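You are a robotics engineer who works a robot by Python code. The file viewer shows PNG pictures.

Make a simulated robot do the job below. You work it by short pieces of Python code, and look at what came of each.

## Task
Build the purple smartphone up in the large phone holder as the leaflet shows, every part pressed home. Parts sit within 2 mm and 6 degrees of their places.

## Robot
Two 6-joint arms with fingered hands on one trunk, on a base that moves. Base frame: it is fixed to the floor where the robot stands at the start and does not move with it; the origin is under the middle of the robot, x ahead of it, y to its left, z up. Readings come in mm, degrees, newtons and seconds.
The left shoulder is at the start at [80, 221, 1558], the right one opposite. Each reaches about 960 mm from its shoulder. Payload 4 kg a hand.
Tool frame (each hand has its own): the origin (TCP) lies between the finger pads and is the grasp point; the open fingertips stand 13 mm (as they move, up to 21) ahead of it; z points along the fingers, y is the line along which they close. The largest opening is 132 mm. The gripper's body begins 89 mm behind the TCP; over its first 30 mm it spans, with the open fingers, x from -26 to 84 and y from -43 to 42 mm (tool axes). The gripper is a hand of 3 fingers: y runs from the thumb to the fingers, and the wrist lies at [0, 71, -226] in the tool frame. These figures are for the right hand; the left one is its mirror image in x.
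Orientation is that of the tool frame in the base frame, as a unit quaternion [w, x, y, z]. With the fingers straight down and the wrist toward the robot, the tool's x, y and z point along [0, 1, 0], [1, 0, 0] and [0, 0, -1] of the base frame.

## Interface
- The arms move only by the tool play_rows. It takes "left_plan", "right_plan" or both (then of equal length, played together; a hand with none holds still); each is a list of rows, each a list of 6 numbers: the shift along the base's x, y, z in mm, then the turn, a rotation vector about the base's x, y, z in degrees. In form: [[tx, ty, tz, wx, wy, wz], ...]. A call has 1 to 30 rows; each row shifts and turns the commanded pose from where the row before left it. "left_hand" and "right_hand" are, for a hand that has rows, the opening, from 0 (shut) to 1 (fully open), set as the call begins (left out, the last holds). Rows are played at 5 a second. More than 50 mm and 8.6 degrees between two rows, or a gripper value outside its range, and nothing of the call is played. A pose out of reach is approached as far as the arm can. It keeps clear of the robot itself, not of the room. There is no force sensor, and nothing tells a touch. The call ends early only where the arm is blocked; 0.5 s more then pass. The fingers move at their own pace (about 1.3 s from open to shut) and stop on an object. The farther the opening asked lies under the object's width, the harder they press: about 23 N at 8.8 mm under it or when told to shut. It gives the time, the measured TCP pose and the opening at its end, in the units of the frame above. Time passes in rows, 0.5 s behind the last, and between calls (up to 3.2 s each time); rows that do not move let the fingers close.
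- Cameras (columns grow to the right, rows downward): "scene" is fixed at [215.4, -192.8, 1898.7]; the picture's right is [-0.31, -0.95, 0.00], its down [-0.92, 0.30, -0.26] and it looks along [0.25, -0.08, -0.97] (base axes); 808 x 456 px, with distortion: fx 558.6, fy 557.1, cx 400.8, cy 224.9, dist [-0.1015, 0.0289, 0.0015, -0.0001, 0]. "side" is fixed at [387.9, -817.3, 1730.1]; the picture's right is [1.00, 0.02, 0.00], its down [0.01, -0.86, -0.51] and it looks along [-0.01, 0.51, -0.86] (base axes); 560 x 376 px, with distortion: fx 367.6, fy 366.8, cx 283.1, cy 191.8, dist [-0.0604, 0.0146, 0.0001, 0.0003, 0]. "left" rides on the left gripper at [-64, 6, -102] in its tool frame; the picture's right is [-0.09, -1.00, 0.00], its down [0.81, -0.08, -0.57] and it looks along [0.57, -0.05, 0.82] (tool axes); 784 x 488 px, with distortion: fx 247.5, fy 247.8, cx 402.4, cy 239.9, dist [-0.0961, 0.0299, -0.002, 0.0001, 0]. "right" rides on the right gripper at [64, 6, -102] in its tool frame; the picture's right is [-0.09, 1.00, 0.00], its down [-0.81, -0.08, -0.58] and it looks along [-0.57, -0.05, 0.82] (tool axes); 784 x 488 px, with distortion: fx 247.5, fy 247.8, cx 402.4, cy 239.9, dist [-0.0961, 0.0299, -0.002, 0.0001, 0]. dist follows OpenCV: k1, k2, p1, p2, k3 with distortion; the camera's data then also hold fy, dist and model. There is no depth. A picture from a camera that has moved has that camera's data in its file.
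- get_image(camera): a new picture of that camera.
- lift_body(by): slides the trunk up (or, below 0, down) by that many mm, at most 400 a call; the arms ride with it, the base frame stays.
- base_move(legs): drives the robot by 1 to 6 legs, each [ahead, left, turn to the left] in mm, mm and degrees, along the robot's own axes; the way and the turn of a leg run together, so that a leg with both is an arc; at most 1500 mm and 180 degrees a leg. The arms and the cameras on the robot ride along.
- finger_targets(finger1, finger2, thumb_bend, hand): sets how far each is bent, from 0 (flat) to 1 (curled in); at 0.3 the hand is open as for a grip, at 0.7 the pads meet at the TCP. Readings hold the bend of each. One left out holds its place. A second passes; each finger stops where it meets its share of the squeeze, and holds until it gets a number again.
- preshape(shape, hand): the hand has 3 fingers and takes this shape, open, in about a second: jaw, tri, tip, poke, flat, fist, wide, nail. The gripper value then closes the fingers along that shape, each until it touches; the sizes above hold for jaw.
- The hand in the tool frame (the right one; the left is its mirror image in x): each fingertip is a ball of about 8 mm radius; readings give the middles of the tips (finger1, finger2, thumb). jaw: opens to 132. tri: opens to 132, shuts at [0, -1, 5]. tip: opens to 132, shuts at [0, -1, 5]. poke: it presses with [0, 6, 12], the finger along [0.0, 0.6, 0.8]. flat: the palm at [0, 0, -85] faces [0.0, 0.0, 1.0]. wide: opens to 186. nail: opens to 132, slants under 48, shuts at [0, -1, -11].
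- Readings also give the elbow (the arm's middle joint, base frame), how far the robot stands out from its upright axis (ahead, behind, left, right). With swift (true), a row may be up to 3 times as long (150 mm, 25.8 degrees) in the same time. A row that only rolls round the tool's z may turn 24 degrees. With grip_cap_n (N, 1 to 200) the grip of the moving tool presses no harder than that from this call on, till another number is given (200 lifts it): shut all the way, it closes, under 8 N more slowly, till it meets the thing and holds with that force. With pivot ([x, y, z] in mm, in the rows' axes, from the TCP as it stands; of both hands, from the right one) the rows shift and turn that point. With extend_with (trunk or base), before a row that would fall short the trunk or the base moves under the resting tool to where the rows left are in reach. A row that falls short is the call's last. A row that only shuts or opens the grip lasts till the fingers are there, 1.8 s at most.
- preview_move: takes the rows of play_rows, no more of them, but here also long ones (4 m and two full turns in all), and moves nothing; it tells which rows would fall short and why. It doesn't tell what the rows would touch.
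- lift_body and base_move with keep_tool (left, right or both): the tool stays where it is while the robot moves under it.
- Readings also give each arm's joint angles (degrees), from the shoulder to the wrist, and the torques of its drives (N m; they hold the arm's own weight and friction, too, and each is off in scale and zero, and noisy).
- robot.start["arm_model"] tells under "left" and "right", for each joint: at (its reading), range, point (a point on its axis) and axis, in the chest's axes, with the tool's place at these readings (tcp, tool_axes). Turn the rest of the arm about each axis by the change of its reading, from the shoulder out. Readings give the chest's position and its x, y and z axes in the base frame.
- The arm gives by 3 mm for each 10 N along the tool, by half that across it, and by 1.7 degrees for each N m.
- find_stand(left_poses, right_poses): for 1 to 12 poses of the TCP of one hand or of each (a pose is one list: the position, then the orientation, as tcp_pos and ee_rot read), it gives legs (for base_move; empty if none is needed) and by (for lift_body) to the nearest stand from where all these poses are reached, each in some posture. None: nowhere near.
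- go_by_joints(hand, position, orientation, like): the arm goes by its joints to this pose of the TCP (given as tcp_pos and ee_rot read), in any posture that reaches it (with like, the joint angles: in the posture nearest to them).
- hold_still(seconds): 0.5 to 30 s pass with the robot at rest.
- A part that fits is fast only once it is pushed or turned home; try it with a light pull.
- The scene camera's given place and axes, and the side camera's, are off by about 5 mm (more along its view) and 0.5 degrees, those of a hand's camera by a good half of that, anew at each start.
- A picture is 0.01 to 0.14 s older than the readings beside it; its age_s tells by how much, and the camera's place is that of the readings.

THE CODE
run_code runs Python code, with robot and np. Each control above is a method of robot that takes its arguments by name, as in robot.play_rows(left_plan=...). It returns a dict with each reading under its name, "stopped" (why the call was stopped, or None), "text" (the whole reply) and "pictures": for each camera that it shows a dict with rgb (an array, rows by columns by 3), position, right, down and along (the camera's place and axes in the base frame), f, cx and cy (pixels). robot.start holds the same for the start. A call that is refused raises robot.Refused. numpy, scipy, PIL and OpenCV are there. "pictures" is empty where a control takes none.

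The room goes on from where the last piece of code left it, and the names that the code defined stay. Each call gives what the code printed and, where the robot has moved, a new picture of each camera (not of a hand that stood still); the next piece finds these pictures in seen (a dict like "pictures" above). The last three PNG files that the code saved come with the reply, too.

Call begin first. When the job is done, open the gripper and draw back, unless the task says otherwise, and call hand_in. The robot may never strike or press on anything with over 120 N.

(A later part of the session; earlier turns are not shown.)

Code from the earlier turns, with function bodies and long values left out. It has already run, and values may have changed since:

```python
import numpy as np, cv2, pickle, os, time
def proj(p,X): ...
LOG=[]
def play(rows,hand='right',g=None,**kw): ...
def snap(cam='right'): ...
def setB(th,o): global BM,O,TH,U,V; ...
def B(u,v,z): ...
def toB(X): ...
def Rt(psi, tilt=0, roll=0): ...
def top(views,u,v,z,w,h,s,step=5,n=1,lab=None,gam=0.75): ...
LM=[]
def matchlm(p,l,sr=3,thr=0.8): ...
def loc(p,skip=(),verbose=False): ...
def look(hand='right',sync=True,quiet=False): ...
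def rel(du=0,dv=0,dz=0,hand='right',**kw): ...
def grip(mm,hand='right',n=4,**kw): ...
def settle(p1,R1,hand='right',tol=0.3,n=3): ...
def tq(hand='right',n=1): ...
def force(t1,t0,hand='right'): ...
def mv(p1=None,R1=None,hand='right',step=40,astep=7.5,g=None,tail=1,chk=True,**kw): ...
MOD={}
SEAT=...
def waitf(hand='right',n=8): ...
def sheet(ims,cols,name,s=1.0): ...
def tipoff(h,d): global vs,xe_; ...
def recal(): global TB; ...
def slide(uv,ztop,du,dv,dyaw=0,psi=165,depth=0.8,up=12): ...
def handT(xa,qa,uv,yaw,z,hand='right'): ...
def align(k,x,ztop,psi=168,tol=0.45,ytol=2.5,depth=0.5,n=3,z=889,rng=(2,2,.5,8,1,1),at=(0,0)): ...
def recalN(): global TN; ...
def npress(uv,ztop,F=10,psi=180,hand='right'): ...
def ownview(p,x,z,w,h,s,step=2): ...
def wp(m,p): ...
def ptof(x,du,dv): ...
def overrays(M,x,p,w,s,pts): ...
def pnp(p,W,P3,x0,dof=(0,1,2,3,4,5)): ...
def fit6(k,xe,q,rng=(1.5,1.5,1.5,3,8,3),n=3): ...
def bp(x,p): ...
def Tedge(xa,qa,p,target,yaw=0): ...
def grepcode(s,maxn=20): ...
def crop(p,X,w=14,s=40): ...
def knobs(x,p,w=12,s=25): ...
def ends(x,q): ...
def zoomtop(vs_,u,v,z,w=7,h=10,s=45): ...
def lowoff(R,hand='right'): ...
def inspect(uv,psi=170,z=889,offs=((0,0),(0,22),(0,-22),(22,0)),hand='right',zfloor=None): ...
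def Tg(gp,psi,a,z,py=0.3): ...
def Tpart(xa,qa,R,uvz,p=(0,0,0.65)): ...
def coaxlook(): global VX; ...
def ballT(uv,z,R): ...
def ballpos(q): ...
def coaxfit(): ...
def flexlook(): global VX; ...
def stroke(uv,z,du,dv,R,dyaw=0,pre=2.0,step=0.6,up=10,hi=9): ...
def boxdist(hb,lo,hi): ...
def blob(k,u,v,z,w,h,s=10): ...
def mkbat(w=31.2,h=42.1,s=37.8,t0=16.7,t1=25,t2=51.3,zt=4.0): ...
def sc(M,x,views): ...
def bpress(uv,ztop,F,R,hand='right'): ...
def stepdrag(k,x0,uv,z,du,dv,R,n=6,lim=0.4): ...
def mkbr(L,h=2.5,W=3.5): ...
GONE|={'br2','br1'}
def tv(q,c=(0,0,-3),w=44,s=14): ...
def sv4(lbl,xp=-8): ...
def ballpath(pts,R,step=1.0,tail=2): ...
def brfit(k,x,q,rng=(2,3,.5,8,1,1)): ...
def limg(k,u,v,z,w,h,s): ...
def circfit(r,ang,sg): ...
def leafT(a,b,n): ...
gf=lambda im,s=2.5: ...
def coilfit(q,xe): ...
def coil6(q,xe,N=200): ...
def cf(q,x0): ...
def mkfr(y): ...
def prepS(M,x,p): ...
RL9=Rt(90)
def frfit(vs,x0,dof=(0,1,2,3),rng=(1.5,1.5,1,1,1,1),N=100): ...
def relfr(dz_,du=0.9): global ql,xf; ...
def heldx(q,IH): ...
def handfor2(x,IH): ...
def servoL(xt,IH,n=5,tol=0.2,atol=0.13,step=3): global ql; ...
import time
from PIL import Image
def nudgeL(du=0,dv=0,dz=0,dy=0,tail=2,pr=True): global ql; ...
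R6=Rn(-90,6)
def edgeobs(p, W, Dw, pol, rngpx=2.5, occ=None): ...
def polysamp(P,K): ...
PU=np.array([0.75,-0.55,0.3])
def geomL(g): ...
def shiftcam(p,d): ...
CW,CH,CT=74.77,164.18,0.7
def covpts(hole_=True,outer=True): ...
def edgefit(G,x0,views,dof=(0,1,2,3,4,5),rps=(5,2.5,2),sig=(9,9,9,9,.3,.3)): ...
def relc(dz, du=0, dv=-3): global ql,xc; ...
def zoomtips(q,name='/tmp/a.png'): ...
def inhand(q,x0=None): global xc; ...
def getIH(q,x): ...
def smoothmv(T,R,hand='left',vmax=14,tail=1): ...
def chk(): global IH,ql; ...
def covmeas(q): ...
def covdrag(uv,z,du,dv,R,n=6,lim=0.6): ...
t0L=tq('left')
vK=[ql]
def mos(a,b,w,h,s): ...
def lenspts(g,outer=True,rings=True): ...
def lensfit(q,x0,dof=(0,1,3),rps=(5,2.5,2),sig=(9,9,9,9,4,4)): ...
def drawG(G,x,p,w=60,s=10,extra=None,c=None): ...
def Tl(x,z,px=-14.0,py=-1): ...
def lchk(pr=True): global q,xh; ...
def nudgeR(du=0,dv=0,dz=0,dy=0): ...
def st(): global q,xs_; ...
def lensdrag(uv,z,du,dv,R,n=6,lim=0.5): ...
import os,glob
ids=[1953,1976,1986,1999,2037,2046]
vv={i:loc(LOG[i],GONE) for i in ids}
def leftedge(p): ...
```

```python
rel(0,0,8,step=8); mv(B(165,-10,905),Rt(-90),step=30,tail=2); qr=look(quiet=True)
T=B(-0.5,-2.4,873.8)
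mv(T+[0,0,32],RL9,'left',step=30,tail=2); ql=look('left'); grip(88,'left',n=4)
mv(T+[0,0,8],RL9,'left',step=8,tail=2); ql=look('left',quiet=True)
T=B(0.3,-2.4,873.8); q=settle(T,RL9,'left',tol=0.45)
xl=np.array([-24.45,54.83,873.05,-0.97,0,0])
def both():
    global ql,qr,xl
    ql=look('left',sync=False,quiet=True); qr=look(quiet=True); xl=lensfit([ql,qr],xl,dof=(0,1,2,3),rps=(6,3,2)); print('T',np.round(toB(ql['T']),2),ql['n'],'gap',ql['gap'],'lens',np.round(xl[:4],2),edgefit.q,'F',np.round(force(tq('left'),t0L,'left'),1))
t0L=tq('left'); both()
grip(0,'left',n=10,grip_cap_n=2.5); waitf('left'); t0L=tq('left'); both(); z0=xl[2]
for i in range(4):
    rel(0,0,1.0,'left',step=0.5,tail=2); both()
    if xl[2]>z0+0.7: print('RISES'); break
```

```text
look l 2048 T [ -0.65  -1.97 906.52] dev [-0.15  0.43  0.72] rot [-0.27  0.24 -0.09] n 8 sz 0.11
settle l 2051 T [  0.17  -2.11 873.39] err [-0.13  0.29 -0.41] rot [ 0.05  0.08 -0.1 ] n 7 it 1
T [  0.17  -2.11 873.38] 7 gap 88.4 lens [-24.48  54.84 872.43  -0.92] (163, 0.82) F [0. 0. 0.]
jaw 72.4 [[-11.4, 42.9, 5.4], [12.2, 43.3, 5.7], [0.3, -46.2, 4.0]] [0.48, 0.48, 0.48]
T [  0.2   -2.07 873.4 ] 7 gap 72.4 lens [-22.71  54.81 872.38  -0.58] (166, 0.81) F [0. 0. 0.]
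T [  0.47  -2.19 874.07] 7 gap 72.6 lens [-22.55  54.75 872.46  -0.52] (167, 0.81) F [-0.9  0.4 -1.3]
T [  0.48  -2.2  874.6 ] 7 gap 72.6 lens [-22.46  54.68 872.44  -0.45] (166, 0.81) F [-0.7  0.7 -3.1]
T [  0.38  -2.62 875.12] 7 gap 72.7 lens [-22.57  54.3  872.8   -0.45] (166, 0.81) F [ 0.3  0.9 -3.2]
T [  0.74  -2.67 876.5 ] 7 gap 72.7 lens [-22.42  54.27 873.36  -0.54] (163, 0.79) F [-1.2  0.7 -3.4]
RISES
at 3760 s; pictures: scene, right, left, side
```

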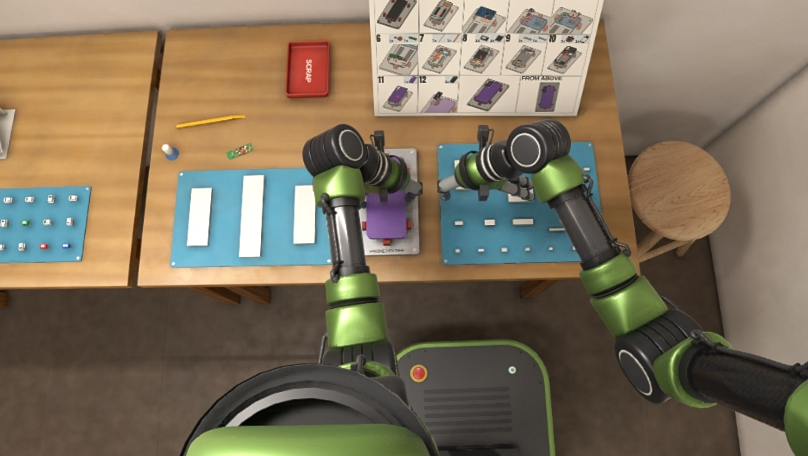

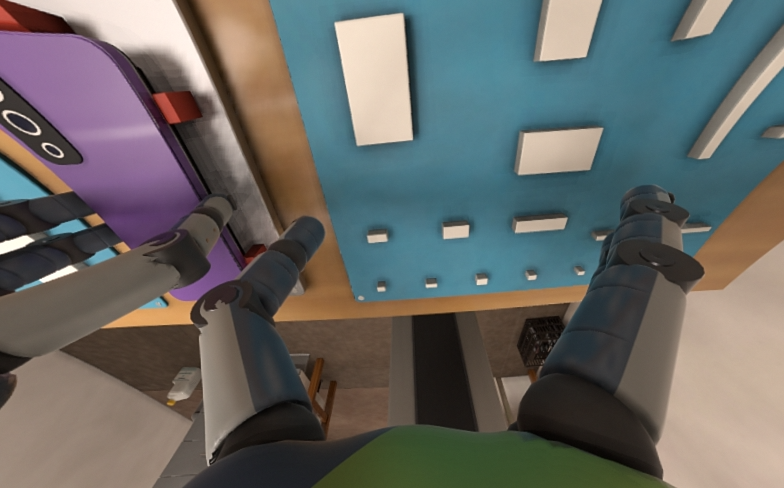

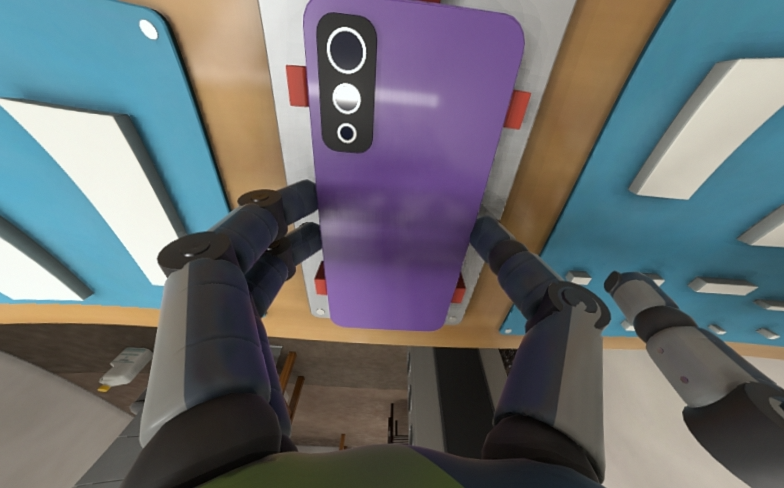

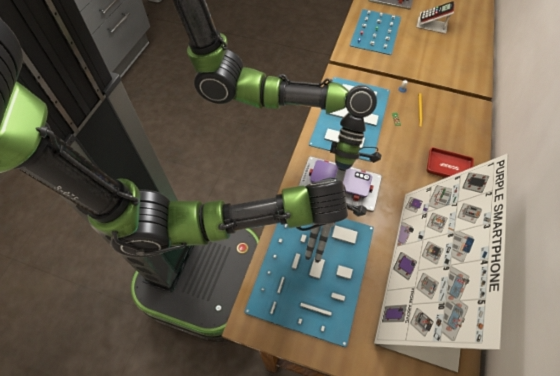

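```python
rs=[p for p in LOG[-14:] if p['cam']=='right']
print([p['id'] for p in rs])
def crop(p,box,s): return (255*(np.array(Image.fromarray(p['rgb']).crop(box).resize(((box[2]-box[0])*s,(box[3]-box[1])*s),Image.BICUBIC))/255)**0.7)
sheet([crop(p,(70,20,230,220),6) for p in (rs[-5],rs[-1])],2,'/tmp/a.png')
```

```text
[2053, 2055, 2057, 2059, 2061, 2063]
at 3760 s; pictures: a.png
```

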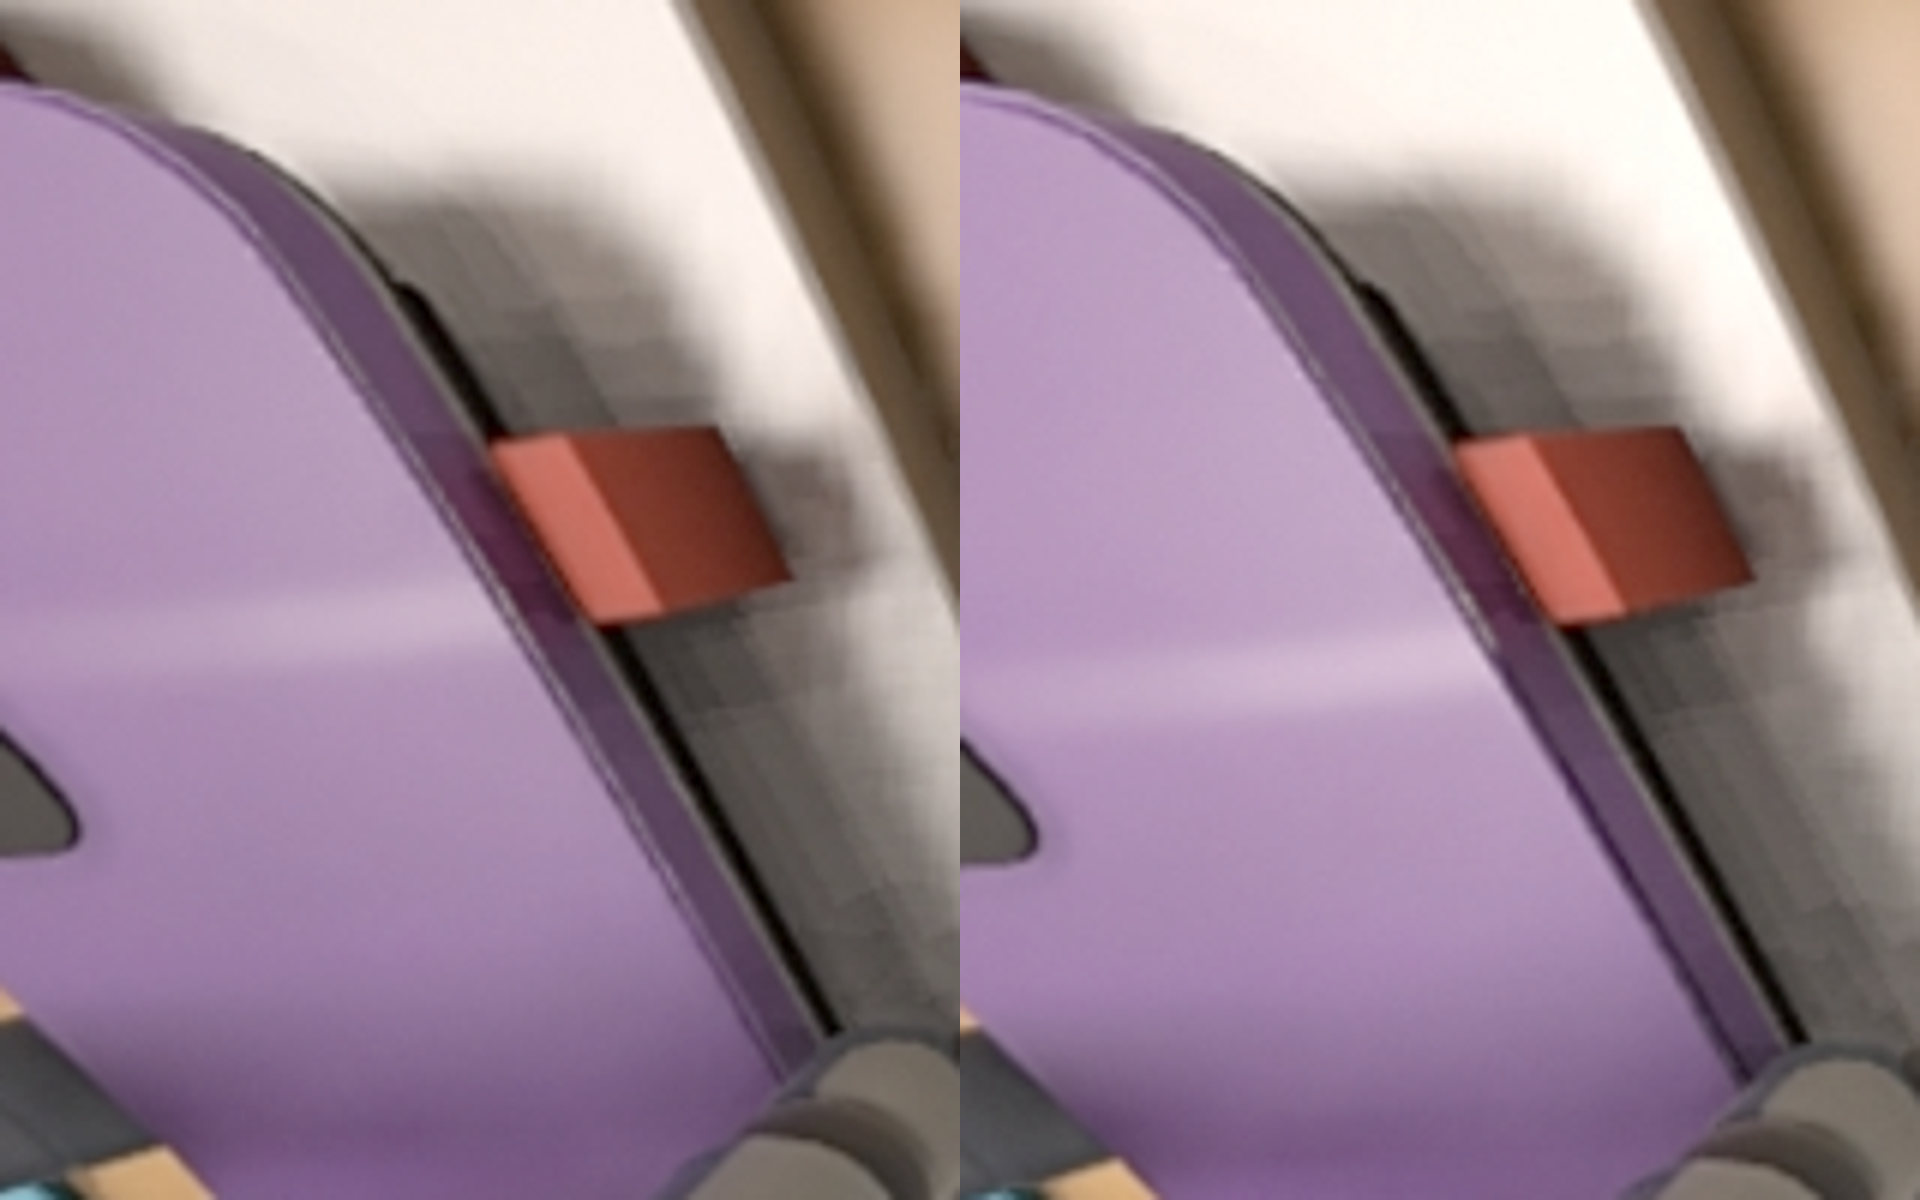

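```python
rel(0,0,-2.5,'left',step=1,tail=1); grip(80,'left',n=6,grip_cap_n=10); waitf('left'); both()
ql=look('left',quiet=True)
q=settle(B(0.4,-2.4,878.6),RL9,'left',tol=0.45); t0L=tq('left')
grip(0,'left',n=10,grip_cap_n=2); waitf('left'); both(); print(leftedge(ql))
grip(84,'left',n=6,grip_cap_n=10); waitf('left'); 
rel(0,8,32,'left',step=8,tail=2); ql=look('left'); both()
xK=edgefit(covpts(False),[0.5,-0.2,872.35,0,0,0],[ql],dof=(0,1,3)); print(np.round(xK,2),edgefit.q,leftedge(ql),np.round(lensfit(ql,[-22.3,54.7,873.05,0,0,0]),2))
sheet([top(ql,0,0,873.1,110,200,6,step=10),top(vK[0],0,0,873.1,110,200,6,step=10)],2,'/tmp/a.png')
```

```text
jaw 79.6 [[-12.2, 47.3, 5.0], [12.0, 47.2, 4.9], [-0.1, -49.5, 3.5]] [0.46, 0.46, 0.46]
T [  0.01  -2.66 875.49] 7 gap 79.6 lens [-22.61  54.35 872.36  -0.48] (168, 0.8) F [0.  0.3 0.2]
settle l 2069 T [  0.    -2.81 878.51] err [-0.4  -0.41 -0.09] rot [-0.04 -0.08 -0.03] n 7 it 2
jaw 72.6 [[-12.4, 44.3, 5.3], [12.3, 44.1, 4.4], [-0.1, -46.4, 4.2]] [0.48, 0.48, 0.48]
T [  0.22  -2.89 878.63] 7 gap 72.6 lens [-22.43  54.28 872.5   -0.32] (169, 0.76) F [-0.4 -0.1 -0.1]
(array([ 0.47, -0.08]), (21, 0.34))
jaw 84.1 [[-11.8, 48.9, 5.5], [11.6, 49.0, 6.4], [0.0, -51.8, 3.8]] [0.45, 0.45, 0.45]
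look l 2072 T [  1.07   4.78 910.2 ] dev [ 1.07 -0.41 -0.31] rot [-0.    0.02 -0.02] n 11 sz 0.11
T [  1.08   4.79 910.2 ] 11 gap 84.1 lens [-22.54  54.23 872.35  -0.4 ] (169, 0.66) F [ 0.5  0.  -1.3]
[  0.31  -0.36 872.35  -0.03   0.     0.  ] (69, 0.48) (array([ 0.36, -0.16]), (32, 0.43)) [-22.46  54.26 873.05  -0.42   0.     0.  ]
at 3773 s; pictures: scene, left, side, a.png
```

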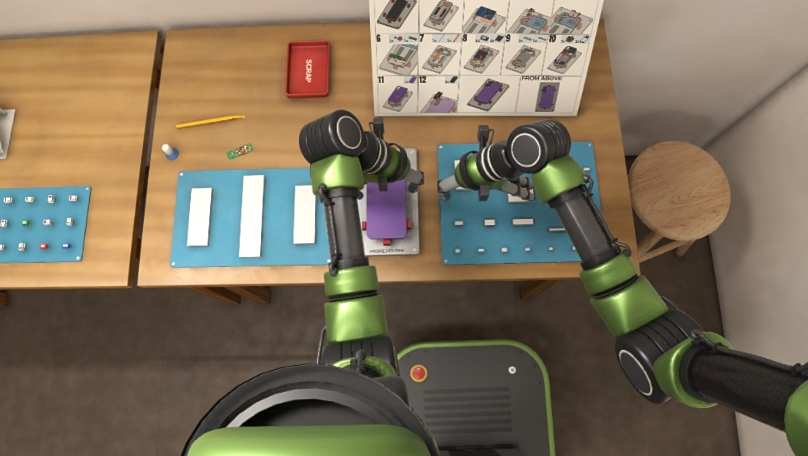

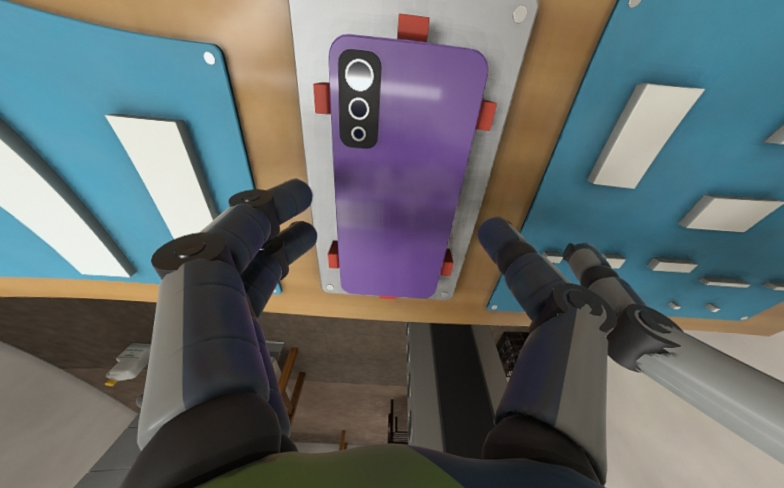

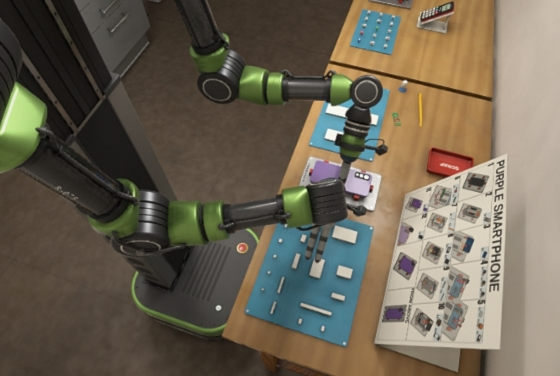

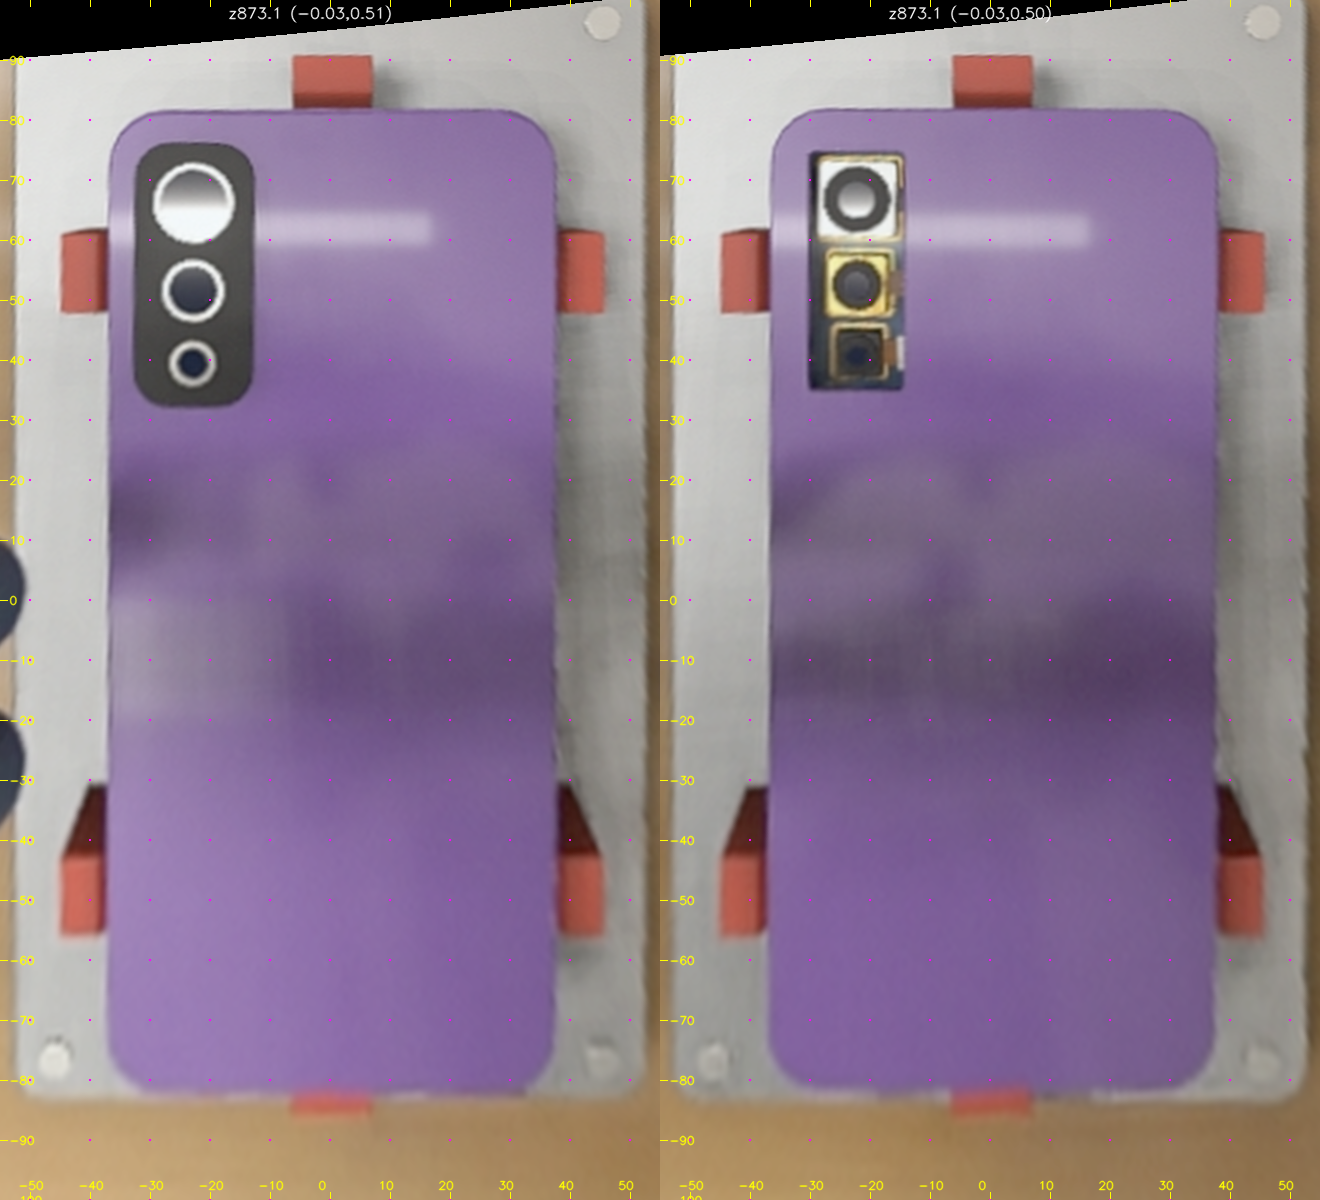

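```python
mv(B(-198,10,915),RL9,'left',step=30); ql=look('left',quiet=True)
XL=np.array([-22.46,54.26,873.05,-0.42,0,0])
def mon(lab,t0):
    global XL
    q=look(sync=False,quiet=True); F=force(tq(),t0); XL=lensfit(q,XL,rps=(4,2.5,2)); n=edgefit.q
    print(lab,q['id'],'ball',ballpos(q),'F',np.round(F,1),'lens',np.round(XL[[0,1,3]],2),n[0],'edge',leftedge(q)[0],q['n']); return F
def approach(uv,z,R):
    mv(ballT(uv,z+9,R),R,step=25,tail=1); look(quiet=True)
    for i in range(2): mv(ballT(uv,z+2,R),R,step=4,tail=2); look(quiet=True)
    t0=tq(); mon('pre ',t0); return t0
def pressmon(uv,ztop,F,R=None,stepz=1.5):
    R=R6 if R is None else R; t0=approach(uv,ztop,R); d=0
    for i in range(18):
        s=2.5 if i==0 else stepz; rel(0,0,-s,step=1.5,tail=1,chk=False); d+=s
        if mon('load',t0)[2]>F or d>F*0.7+5: break
    play([[0]*6]*5); mon('hold',t0)
    rel(0,0,d/2,step=1.5,tail=1,chk=False); mon('half',t0); rel(0,0,d/2+1,step=1.5,tail=1,chk=False); mon('off ',t0); rel(dz=8,step=8,tail=0)
def dragmon(uv,ztop,du,dv,n=5,dz=2.2,R=None,lim=0.5):
    R=R6 if R is None else R; t0=approach(uv,ztop,R); rel(0,0,-2-dz,step=0.7,tail=2,chk=False); mon('down',t0); x0=XL.copy(); ok=True
    for i in range(n):
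        rel(du,dv,0,step=0.5,tail=1,chk=False); mon('drag',t0)
        if np.abs(XL[:2]-x0[:2]).max()>lim: print('MOVES'); ok=False; break
    rel(dz=10,step=3,tail=0,chk=False); return ok
pressmon((0,0),873.1,14)
ok=dragmon((-4,12),873.1,0.7,0.4,n=6)
```

```text
pre  2079 ball [ -0.92   1.25 874.97] F [0. 0. 0.] lens [-22.23  54.31  -0.43] 109 edge [ 0.06 -0.18] 5
load 2080 ball [ -1.1    1.11 873.44] F [ 0.2 -0.4  2.1] lens [-22.3   54.29  -0.48] 109 edge [-0.1  -0.25] 4
load 2081 ball [ -1.21   1.61 872.69] F [0.7 0.2 5.2] lens [-21.98  54.91  -0.35] 109 edge [ 0.42 -0.09] 2
load 2082 ball [ -1.05   1.56 873.07] F [0.9 0.2 7.7] lens [-22.05  54.83  -0.41] 109 edge [ 0.22 -0.19] 4
load 2083 ball [ -1.09   1.53 873.04] F [1.  0.1 9.3] lens [-22.06  54.81  -0.42] 109 edge [ 0.18 -0.24] 3
load 2084 ball [ -1.12   1.47 873.01] F [ 1.1 -0.2 11.1] lens [-22.05  54.76  -0.39] 109 edge [ 0.24 -0.17] 4
load 2085 ball [ -1.24   1.53 872.89] F [ 1.6 -0.5 13.3] lens [-22.06  54.79  -0.43] 109 edge [ 0.2  -0.22] 4
load 2086 ball [ -1.19   1.49 872.68] F [ 1.6 -0.9 15. ] lens [-21.99  54.78  -0.38] 109 edge [ 0.28 -0.17] 4
hold 2087 ball [ -1.14   1.53 872.64] F [ 1.2 -0.8 14.4] lens [-22.    54.81  -0.41] 109 edge [ 0.27 -0.16] 4
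half 2088 ball [ -0.64   1.45 872.94] F [-0.1  0.7  6.2] lens [-22.    54.74  -0.39] 109 edge [ 0.26 -0.17] 4
off  2089 ball [ -0.74   0.51 875.92] F [-0.7  0.3 -0.5] lens [-22.11  54.7   -0.3 ] 109 edge [ 0.21 -0.15] 4
pre  2093 ball [ -3.96  12.13 875.45] F [0. 0. 0.] lens [-22.14  54.81  -0.23] 109 edge [ 0.26 -0.17] 5
down 2094 ball [ -3.93  12.06 873.42] F [ 0.9 -0.9  4.3] lens [-22.07  54.76  -0.28] 109 edge [ 0.33 -0.15] 6
drag 2095 ball [ -3.31  12.01 873.37] F [-0.5 -0.6  3.2] lens [-22.07  54.71  -0.33] 109 edge [ 0.27 -0.15] 5
drag 2096 ball [ -2.88  12.14 873.16] F [-0.5 -1.8  3.8] lens [-22.    54.77  -0.36] 109 edge [ 0.22 -0.25] 5
drag 2097 ball [ -2.7   12.29 873.03] F [-0.5 -1.9  3.9] lens [-22.05  54.78  -0.38] 109 edge [ 0.17 -0.28] 5
drag 2098 ball [ -2.23  12.64 872.99] F [-0.5 -2.1  4.2] lens [-22.07  54.8   -0.37] 109 edge [ 0.18 -0.25] 6
drag 2099 ball [ -1.21  13.28 872.82] F [-1.7 -1.5  3.2] lens [-22.1   54.8   -0.34] 109 edge [ 0.19 -0.2 ] 6
drag 2100 ball [  0.18  14.23 872.63] F [-2.3 -0.5  1.9] lens [-21.98  54.84  -0.48] 109 edge [ 0.16 -0.31] 5
at 3796 s; pictures: scene, right, left, side
```

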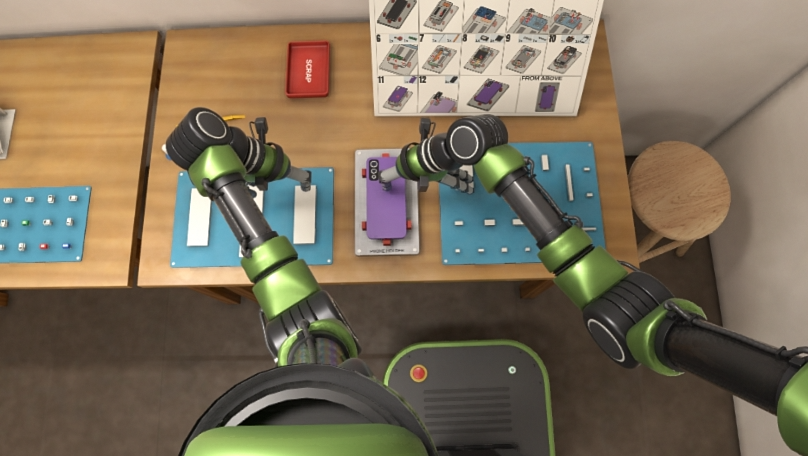

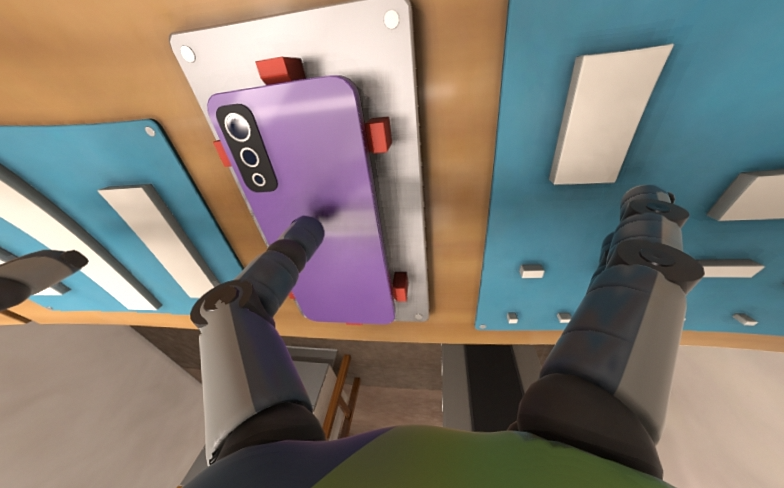

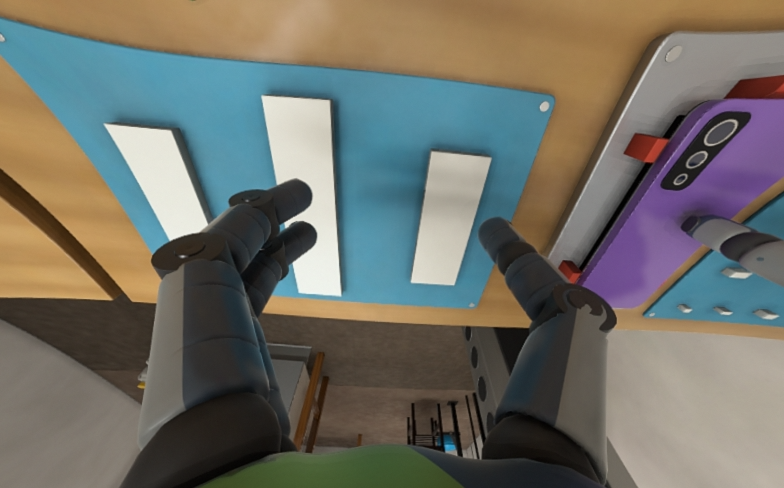

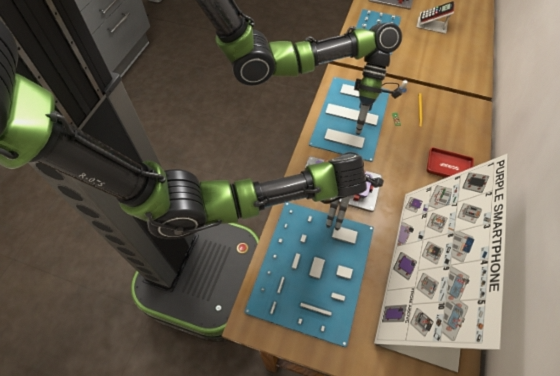

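```python
ok=dragmon((-20,45),875.0,-0.8,0,n=6,dz=2.2)
```

```text
pre  2104 ball [-20.09  45.1  876.99] F [0. 0. 0.] lens [-22.35  54.93  -0.46] 68 edge [ 0.16 -0.05] 7
down 2105 ball [-19.43  44.7  874.37] F [ 0.2 -0.5  3.5] lens [-22.18  54.99  -0.25] 66 edge [ 0.22 -0.16] 7
drag 2106 ball [-20.1   44.73 874.48] F [ 1.  -0.8  3.4] lens [-22.22  55.    -0.23] 66 edge [ 0.2  -0.12] 7
drag 2107 ball [-20.6   44.77 874.49] F [ 1.9 -0.9  4.7] lens [-22.17  54.99  -0.15] 65 edge [ 0.26 -0.12] 8
drag 2108 ball [-21.49  44.97 874.65] F [ 0.8 -0.4  2.8] lens [-22.28  55.01  -0.4 ] 65 edge [ 0.15 -0.14] 7
drag 2109 ball [-22.14  45.09 874.63] F [ 2.  -0.8  4.7] lens [-22.26  55.    -0.31] 65 edge [ 0.18 -0.15] 8
drag 2110 ball [-22.81  45.04 874.71] F [1.6 0.2 4.5] lens [-22.24  54.97  -0.04] 65 edge [ 0.15 -0.13] 6
drag 2111 ball [-23.53  45.12 874.58] F [ 1.7 -0.4  4.5] lens [-22.22  54.99  -0.21] 63 edge [ 0.27 -0.1 ] 6
at 3806 s; pictures: scene, right, side
```

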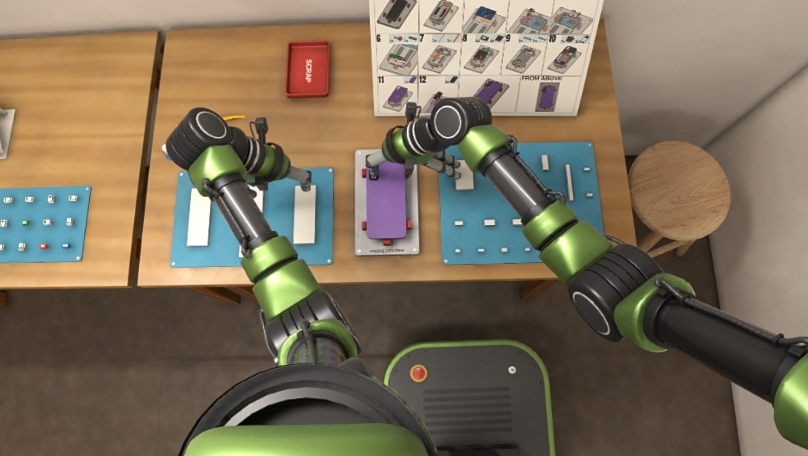

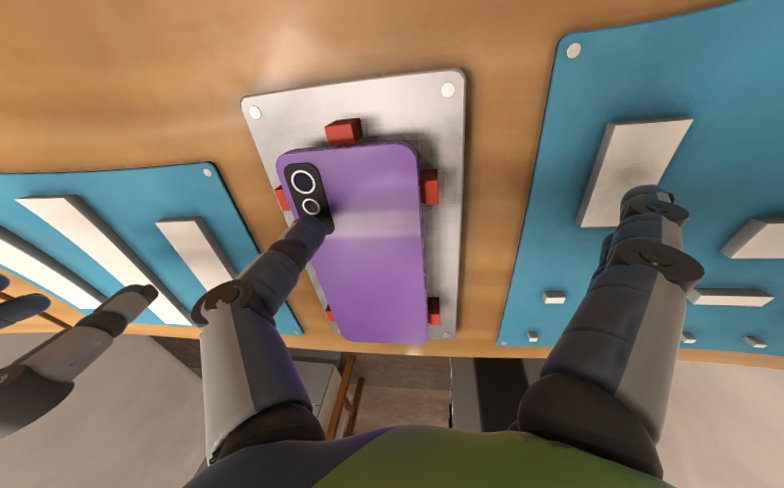

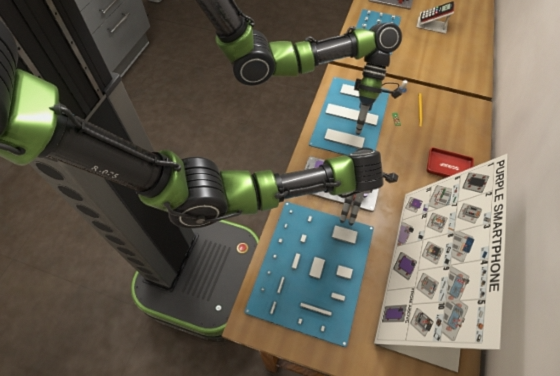

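```python
pressmon((-23.2,54.3),875.0,12)
ok=dragmon((-4,12),873.1,-0.6,-0.3,n=5,dz=1.8)
```

```text
pre  2115 ball [-22.73  53.82 877.61] F [0. 0. 0.] lens [-22.28  55.    -0.28] 55 edge [ 0.18 -0.1 ] 5
load 2116 ball [-22.43  54.   874.88] F [ 1.  -0.6  1.2] lens [-22.18  55.01  -0.32] 50 edge [ 0.24 -0.14] 6
load 2117 ball [-22.58  54.05 874.73] F [ 1.  -0.8  2.3] lens [-22.25  55.04  -0.46] 50 edge [ 0.14 -0.22] 5
load 2118 ball [-22.52  54.08 874.53] F [ 1.  -1.5  5.1] lens [-22.17  55.03  -0.39] 51 edge [ 0.17 -0.27] 5
load 2119 ball [-22.66  54.11 874.46] F [ 1.5 -2.   6.3] lens [-22.21  55.06  -0.53] 50 edge [ 0.14 -0.25] 5
load 2120 ball [-22.91  54.04 874.2 ] F [ 1.3 -0.7  8.2] lens [-22.15  55.1   -0.46] 50 edge [ 0.32 -0.22] 6
load 2121 ball [-22.84  54.13 874.19] F [ 1.8 -2.5 11. ] lens [-22.12  55.09  -0.42] 50 edge [ 0.24 -0.23] 5
load 2122 ball [-22.78  54.26 873.86] F [ 2.1 -2.3 13.7] lens [-22.27  55.26  -0.3 ] 53 edge [ 0.11 -0.21] 5
hold 2123 ball [-22.79  54.23 873.79] F [ 1.9 -2.3 13.3] lens [-22.2   55.26  -0.31] 53 edge [ 0.24 -0.18] 6
half 2124 ball [-22.72  54.17 874.17] F [0.8 0.  5.4] lens [-22.36  55.14  -0.52] 50 edge [ 0.1  -0.22] 5
off  2125 ball [-22.56  54.21 877.92] F [-0.3 -0.  -0.1] lens [-22.3   55.09  -0.22] 55 edge [ 0.16 -0.17] 7
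pre  2129 ball [ -4.49  12.12 874.91] F [0. 0. 0.] lens [-22.21  54.84  -0.18] 109 edge [ 0.23 -0.12] 5
down 2130 ball [ -5.37  12.48 873.34] F [ 0.7 -0.7  3.4] lens [-22.2   54.95  -0.33] 109 edge [ 0.13 -0.22] 5
drag 2131 ball [ -5.43  12.4  873.3 ] F [0.5 0.2 3.5] lens [-22.21  54.93  -0.33] 109 edge [ 0.11 -0.25] 5
drag 2132 ball [ -6.19  12.36 873.44] F [0.6 0.8 3.2] lens [-22.27  54.92  -0.45] 109 edge [-0.   -0.31] 4
drag 2133 ball [ -6.1   12.34 873.4 ] F [0.5 0.8 3.4] lens [-22.27  54.92  -0.37] 109 edge [ 0.05 -0.29] 5
drag 2134 ball [ -7.06  11.45 873.36] F [0.7 1.  3.3] lens [-22.25  54.84  -0.39] 109 edge [ 0.02 -0.33] 4
drag 2135 ball [ -7.6   11.23 873.42] F [1.6 0.3 4.2] lens [-22.24  54.82  -0.43] 109 edge [ 0.06 -0.32] 4
at 3826 s; pictures: scene, right, side
```

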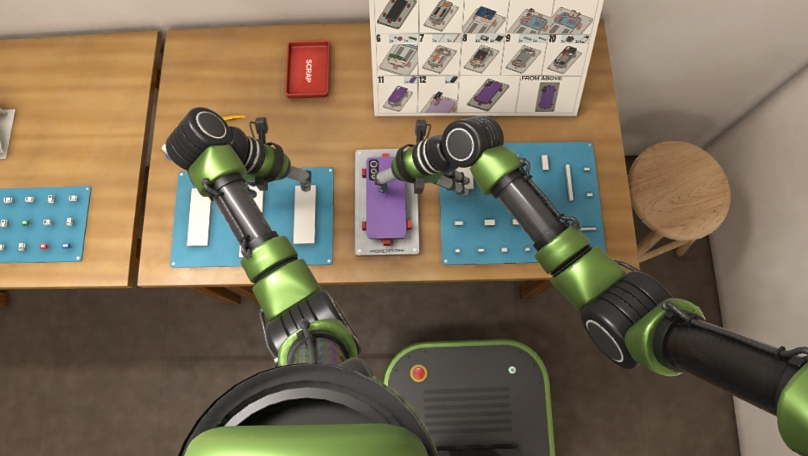

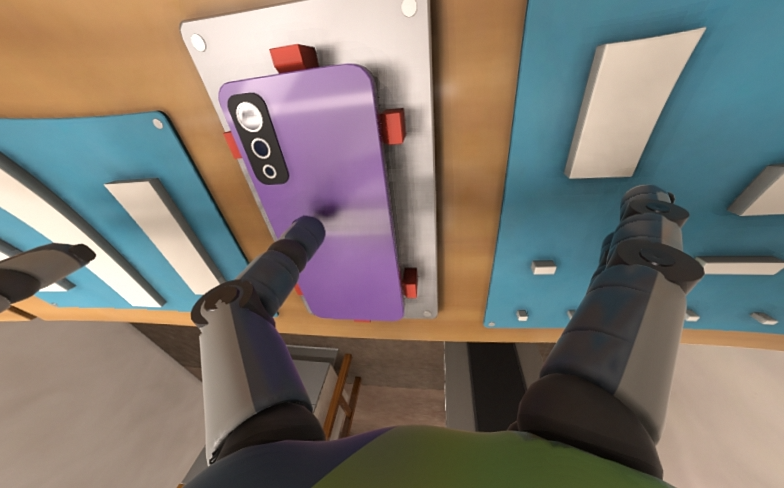

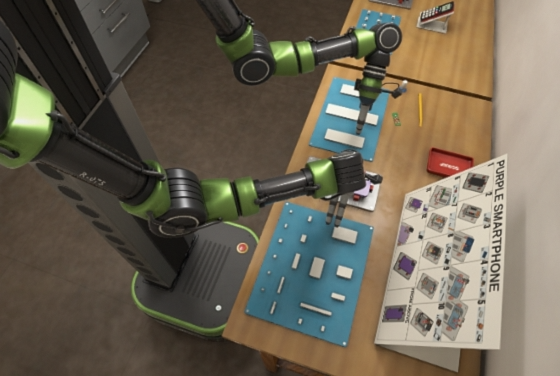

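```python
print(list(MOD.keys())); print({k:np.round(v[:3],1).tolist() for k,v in SEAT.items()})
TT=np.array([toB(p['tcp']) for p in LOG]); cams=[p['cam'][0] for p in LOG]
t1=time.time(); ALLT=set(l['tag'] for l in LM); print(ALLT)
SK=ALLT-{'txt'}
p=loc(LOG[900],SK); print(time.time()-t1,p['n'])
```

```text
['cam3', 'cam2', 'cam1', 'fcam', 'ear', 'vib', 'shield', 'shieldF', 'earD', 'sub', 'coax', 'coaxE', 'flex', 'spk', 'bat', 'br1', 'br2', 'coil', 'frame']
{'cam1': [-22.2, 66.7, 867.9], 'cam2': [-22.2, 52.2, 867.8], 'cam3': [-22.2, 40.3, 867.8], 'ear': [4.6, 72.6, 867.9], 'fcam': [24.5, 71.5, 867.9], 'shield': [15.0, 52.3, 867.8], 'shieldF': [15.0, 52.3, 867.8], 'sub': [-7.0, -69.6, 866.8], 'vib': [27.8, -68.9, 866.8], 'coax': [-32.6, -14.7, 867.8], 'flex': [0.5, -15.5, 866.8], 'spk': [-19.9, -71.1, 867.8], 'bat': [0.6, -15.0, 867.1], 'br2': [5.2, -63.9, 867.8], 'br1': [10.4, 34.4, 867.8], 'coil': [0.6, -10.9, 871.0], 'frame': [0.6, -0.2, 866.8], 'lens': [-22.3, 54.7, 873.0]}
(p, l, sr=3, thr=0.8)
{'cam2', 'shield', 'flex', 'fcam', 'lens', 'bat', 'ear', 'vib', 'sub', 'shieldT', 'camS', 'earS', 'botS', 'br1', 'cam1', 'postR', 'spk', 'batS', 'br2', 'mid', 'cam3f', 'postL', 'coil', 'coilS', 'board', 'tmp', 'txt'}
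0.34138917922973633 3
at 3826 s; pictures: none, as the robot has not moved
```

```python
def onplane(p,uv,X):
    # offset in the plane of X that projects to uv
    a=proj(p,np.array([X,X+U,X+V])); return np.linalg.solve(np.c_[a[1]-a[0],a[2]-a[0]],np.ravel(uv)-a[0])
cand=[i for i,(t,c) in enumerate(zip(TT,cams)) if c in 'rl' and abs(t[0])<110 and -125<t[1]<140 and t[2]<925 and i<1790]
print(len(cand),cand[0],os.cpu_count())
RES={}
def work(i):
    p=loc(LOG[i],SK); out=dict(n=p['n'],T=toB(p['T']),sig=p['sig'])
    if p['n']>=3:
        for tag in ('board','batS','botS','camS','shieldT','mid'):
            o=[]
            for l in LM:
                if l['tag']==tag:
                    m=matchlm(p,l,1.6,0.85)
                    if m is not None: o.append(onplane(p,m,l['X']))
            if len(o)>=2: out[tag]=(np.median(o,0),len(o))
    return i,out
from concurrent.futures import ThreadPoolExecutor
t1=time.time()
with ThreadPoolExecutor(4) as ex:
    for i,o in ex.map(work,cand[:200]): RES[i]=o
print(time.time()-t1,len(RES))
```

```text
1088 8 2
59.019840478897095 200
at 3826 s; pictures: none, as the robot has not moved
```

```python
t1=time.time()
with ThreadPoolExecutor(2) as ex:
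    for i,o in ex.map(work,cand[200:500]): RES[i]=o
print(time.time()-t1,len(RES))
```

```text
114.94150829315186 500
at 3826 s; pictures: none, as the robot has not moved
```

```python
t1=time.time()
with ThreadPoolExecutor(2) as ex:
    for i,o in ex.map(work,cand[500:800]): RES[i]=o
print(time.time()-t1,len(RES))
```

```text
103.81998205184937 800
at 3826 s; pictures: none, as the robot has not moved
```

```python
t1=time.time()
with ThreadPoolExecutor(2) as ex:
    for i,o in ex.map(work,cand[800:]): RES[i]=o
print(time.time()-t1,len(RES))
def plot(series,name,x0,x1,yr=1.2,H=260,W=1900):
    im=np.full((H*len(series),W,3),255,np.uint8)
    for k,(lab,pts) in enumerate(series):
        y0=k*H+H//2
        for g_ in np.arange(-1,1.01,0.5): cv2.line(im,(0,int(y0-g_/yr*H/2)),(W,int(y0-g_/yr*H/2)),(0,0,0) if g_==0 else (210,210,210),1)
        for t in range((x0//100+1)*100,x1,100): X=int((t-x0)/(x1-x0)*W); cv2.line(im,(X,k*H),(X,k*H+H),(230,230,230),1); cv2.putText(im,str(t),(X,k*H+H-4),0,0.45,(0,0,0),1)
        for i,d in pts:
            for val,col in zip(d,((220,0,0),(0,0,220),(0,160,0))): cv2.circle(im,(int((i-x0)/(x1-x0)*W),int(y0-np.clip(val,-yr,yr)/yr*H/2)),2,col,-1)
        cv2.putText(im,lab,(5,k*H+18),0,0.6,(0,0,0),2)
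    Image.fromarray(im).save(name)
plot([(tag,[(i,o[tag][0]) for i,o in RES.items() if tag in o and o['n']>=3 and o['sig'][:2].max()<0.3]) for tag in ('board','mid','batS','botS','camS','shieldT')],'/tmp/a.png',150,1800,H=200)
```

```text
90.7897081375122 1088
at 3826 s; pictures: a.png
```

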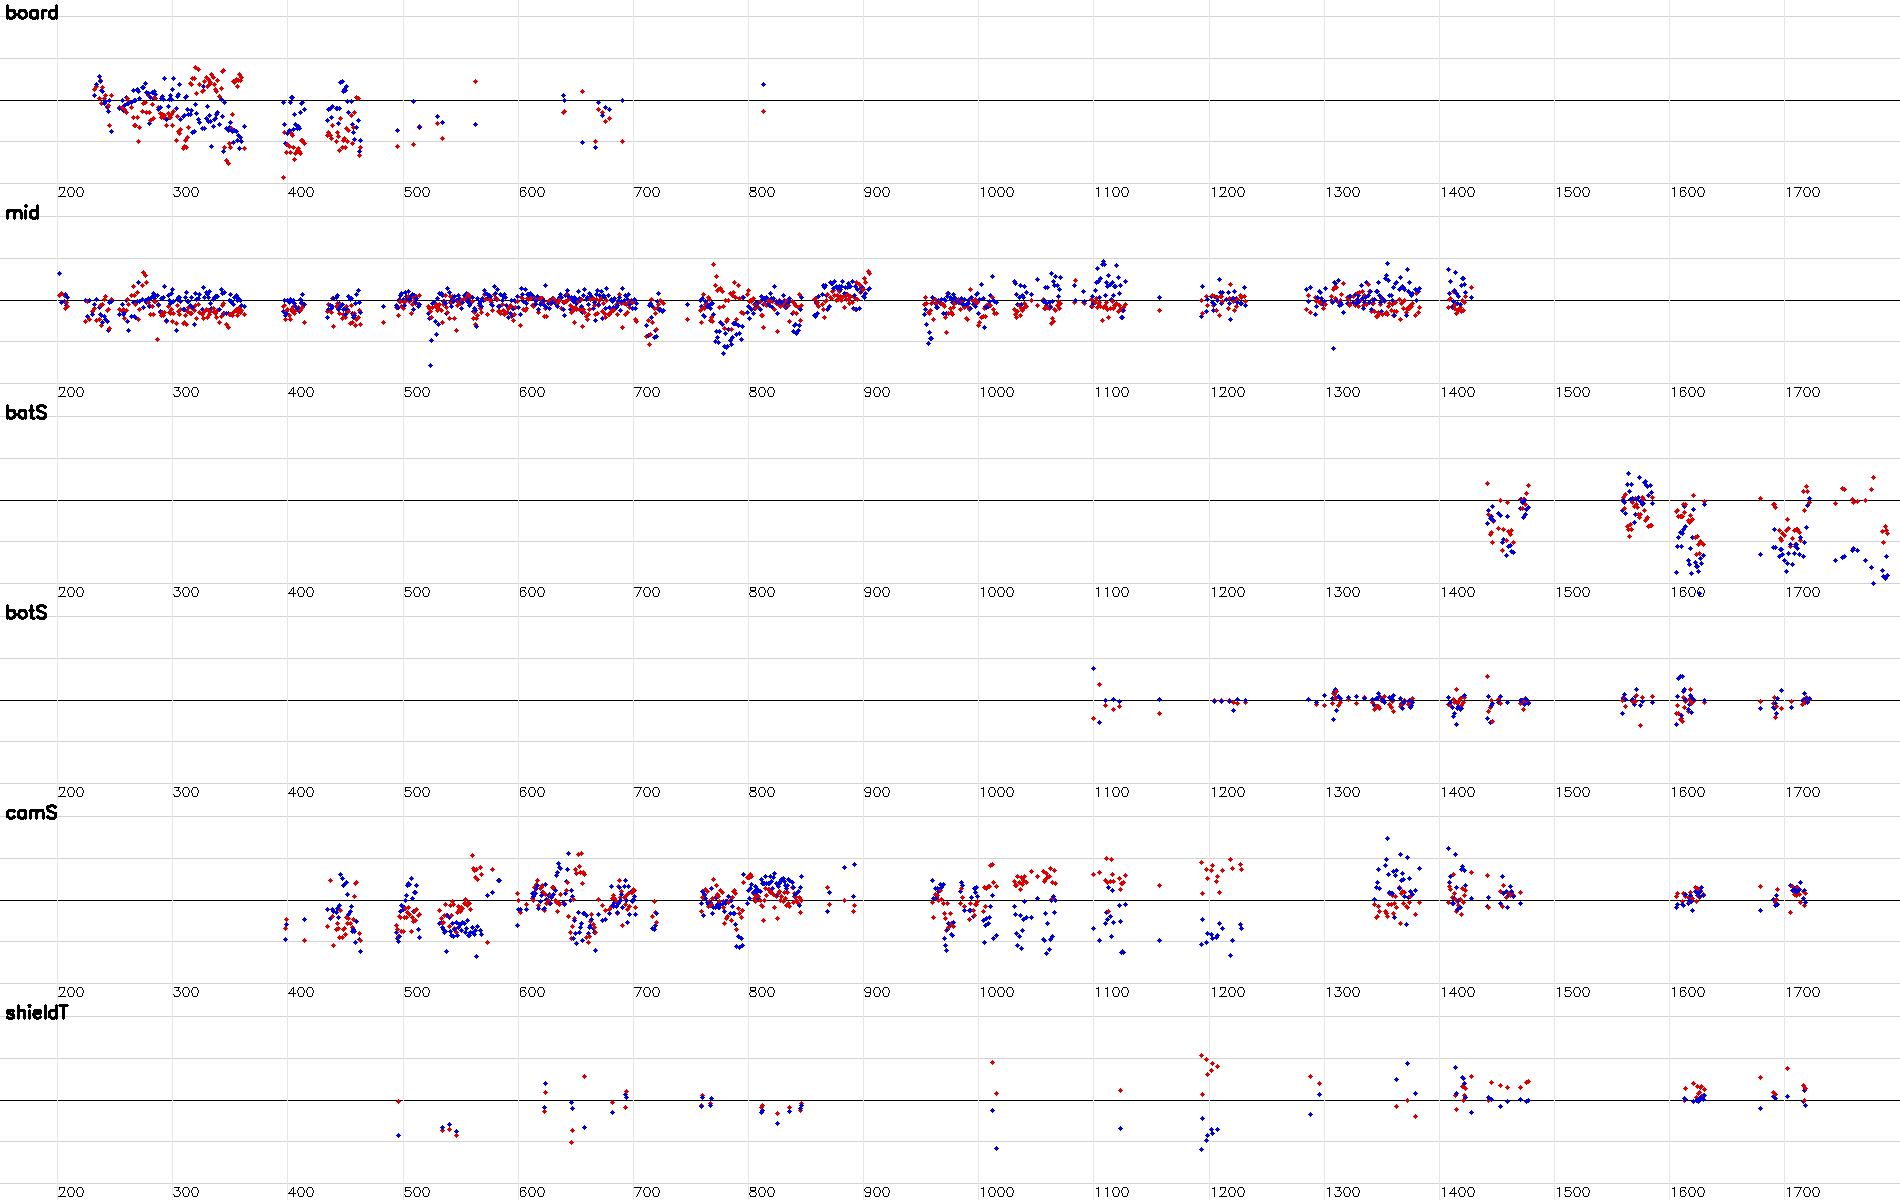

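```python
SK2=ALLT-{'txt','mid'}
LMI=[k for k,l in enumerate(LM) if l['tag'] in ('board','batS','botS','camS','shieldT','cam3f','earS','coilS')]
RES2={}
def work2(i):
    p=loc(LOG[i],SK2); out=dict(n=p['n'],T=toB(p['T']),sig=p['sig'],C=toB(p['position']),lm={})
    if p['n']>=3:
        for k in LMI:
            l=LM[k]; m=matchlm(p,l,1.8,0.8)
            if m is not None: out['lm'][k]=onplane(p,m,l['X'])
    return i,out
todo=[i for i in cand if i>=200]
import threading
def runall():
    for i in todo:
        if i not in RES2:
            try: RES2[i]=work2(i)[1]
            except Exception as e: RES2[i]=None
        if time.time()>TEND: break
TEND=time.time()+170; runall(); print(len(RES2),len(todo))
```

```text
199 1058
at 3826 s; pictures: none, as the robot has not moved
```

```python
TEND=time.time()+170; runall(); print(len(RES2),len(todo))
```

```text
383 1058
at 3826 s; pictures: none, as the robot has not moved
```

```python
TEND=time.time()+170; runall(); print(len(RES2),len(todo))
```

```text
533 1058
at 3826 s; pictures: none, as the robot has not moved
```

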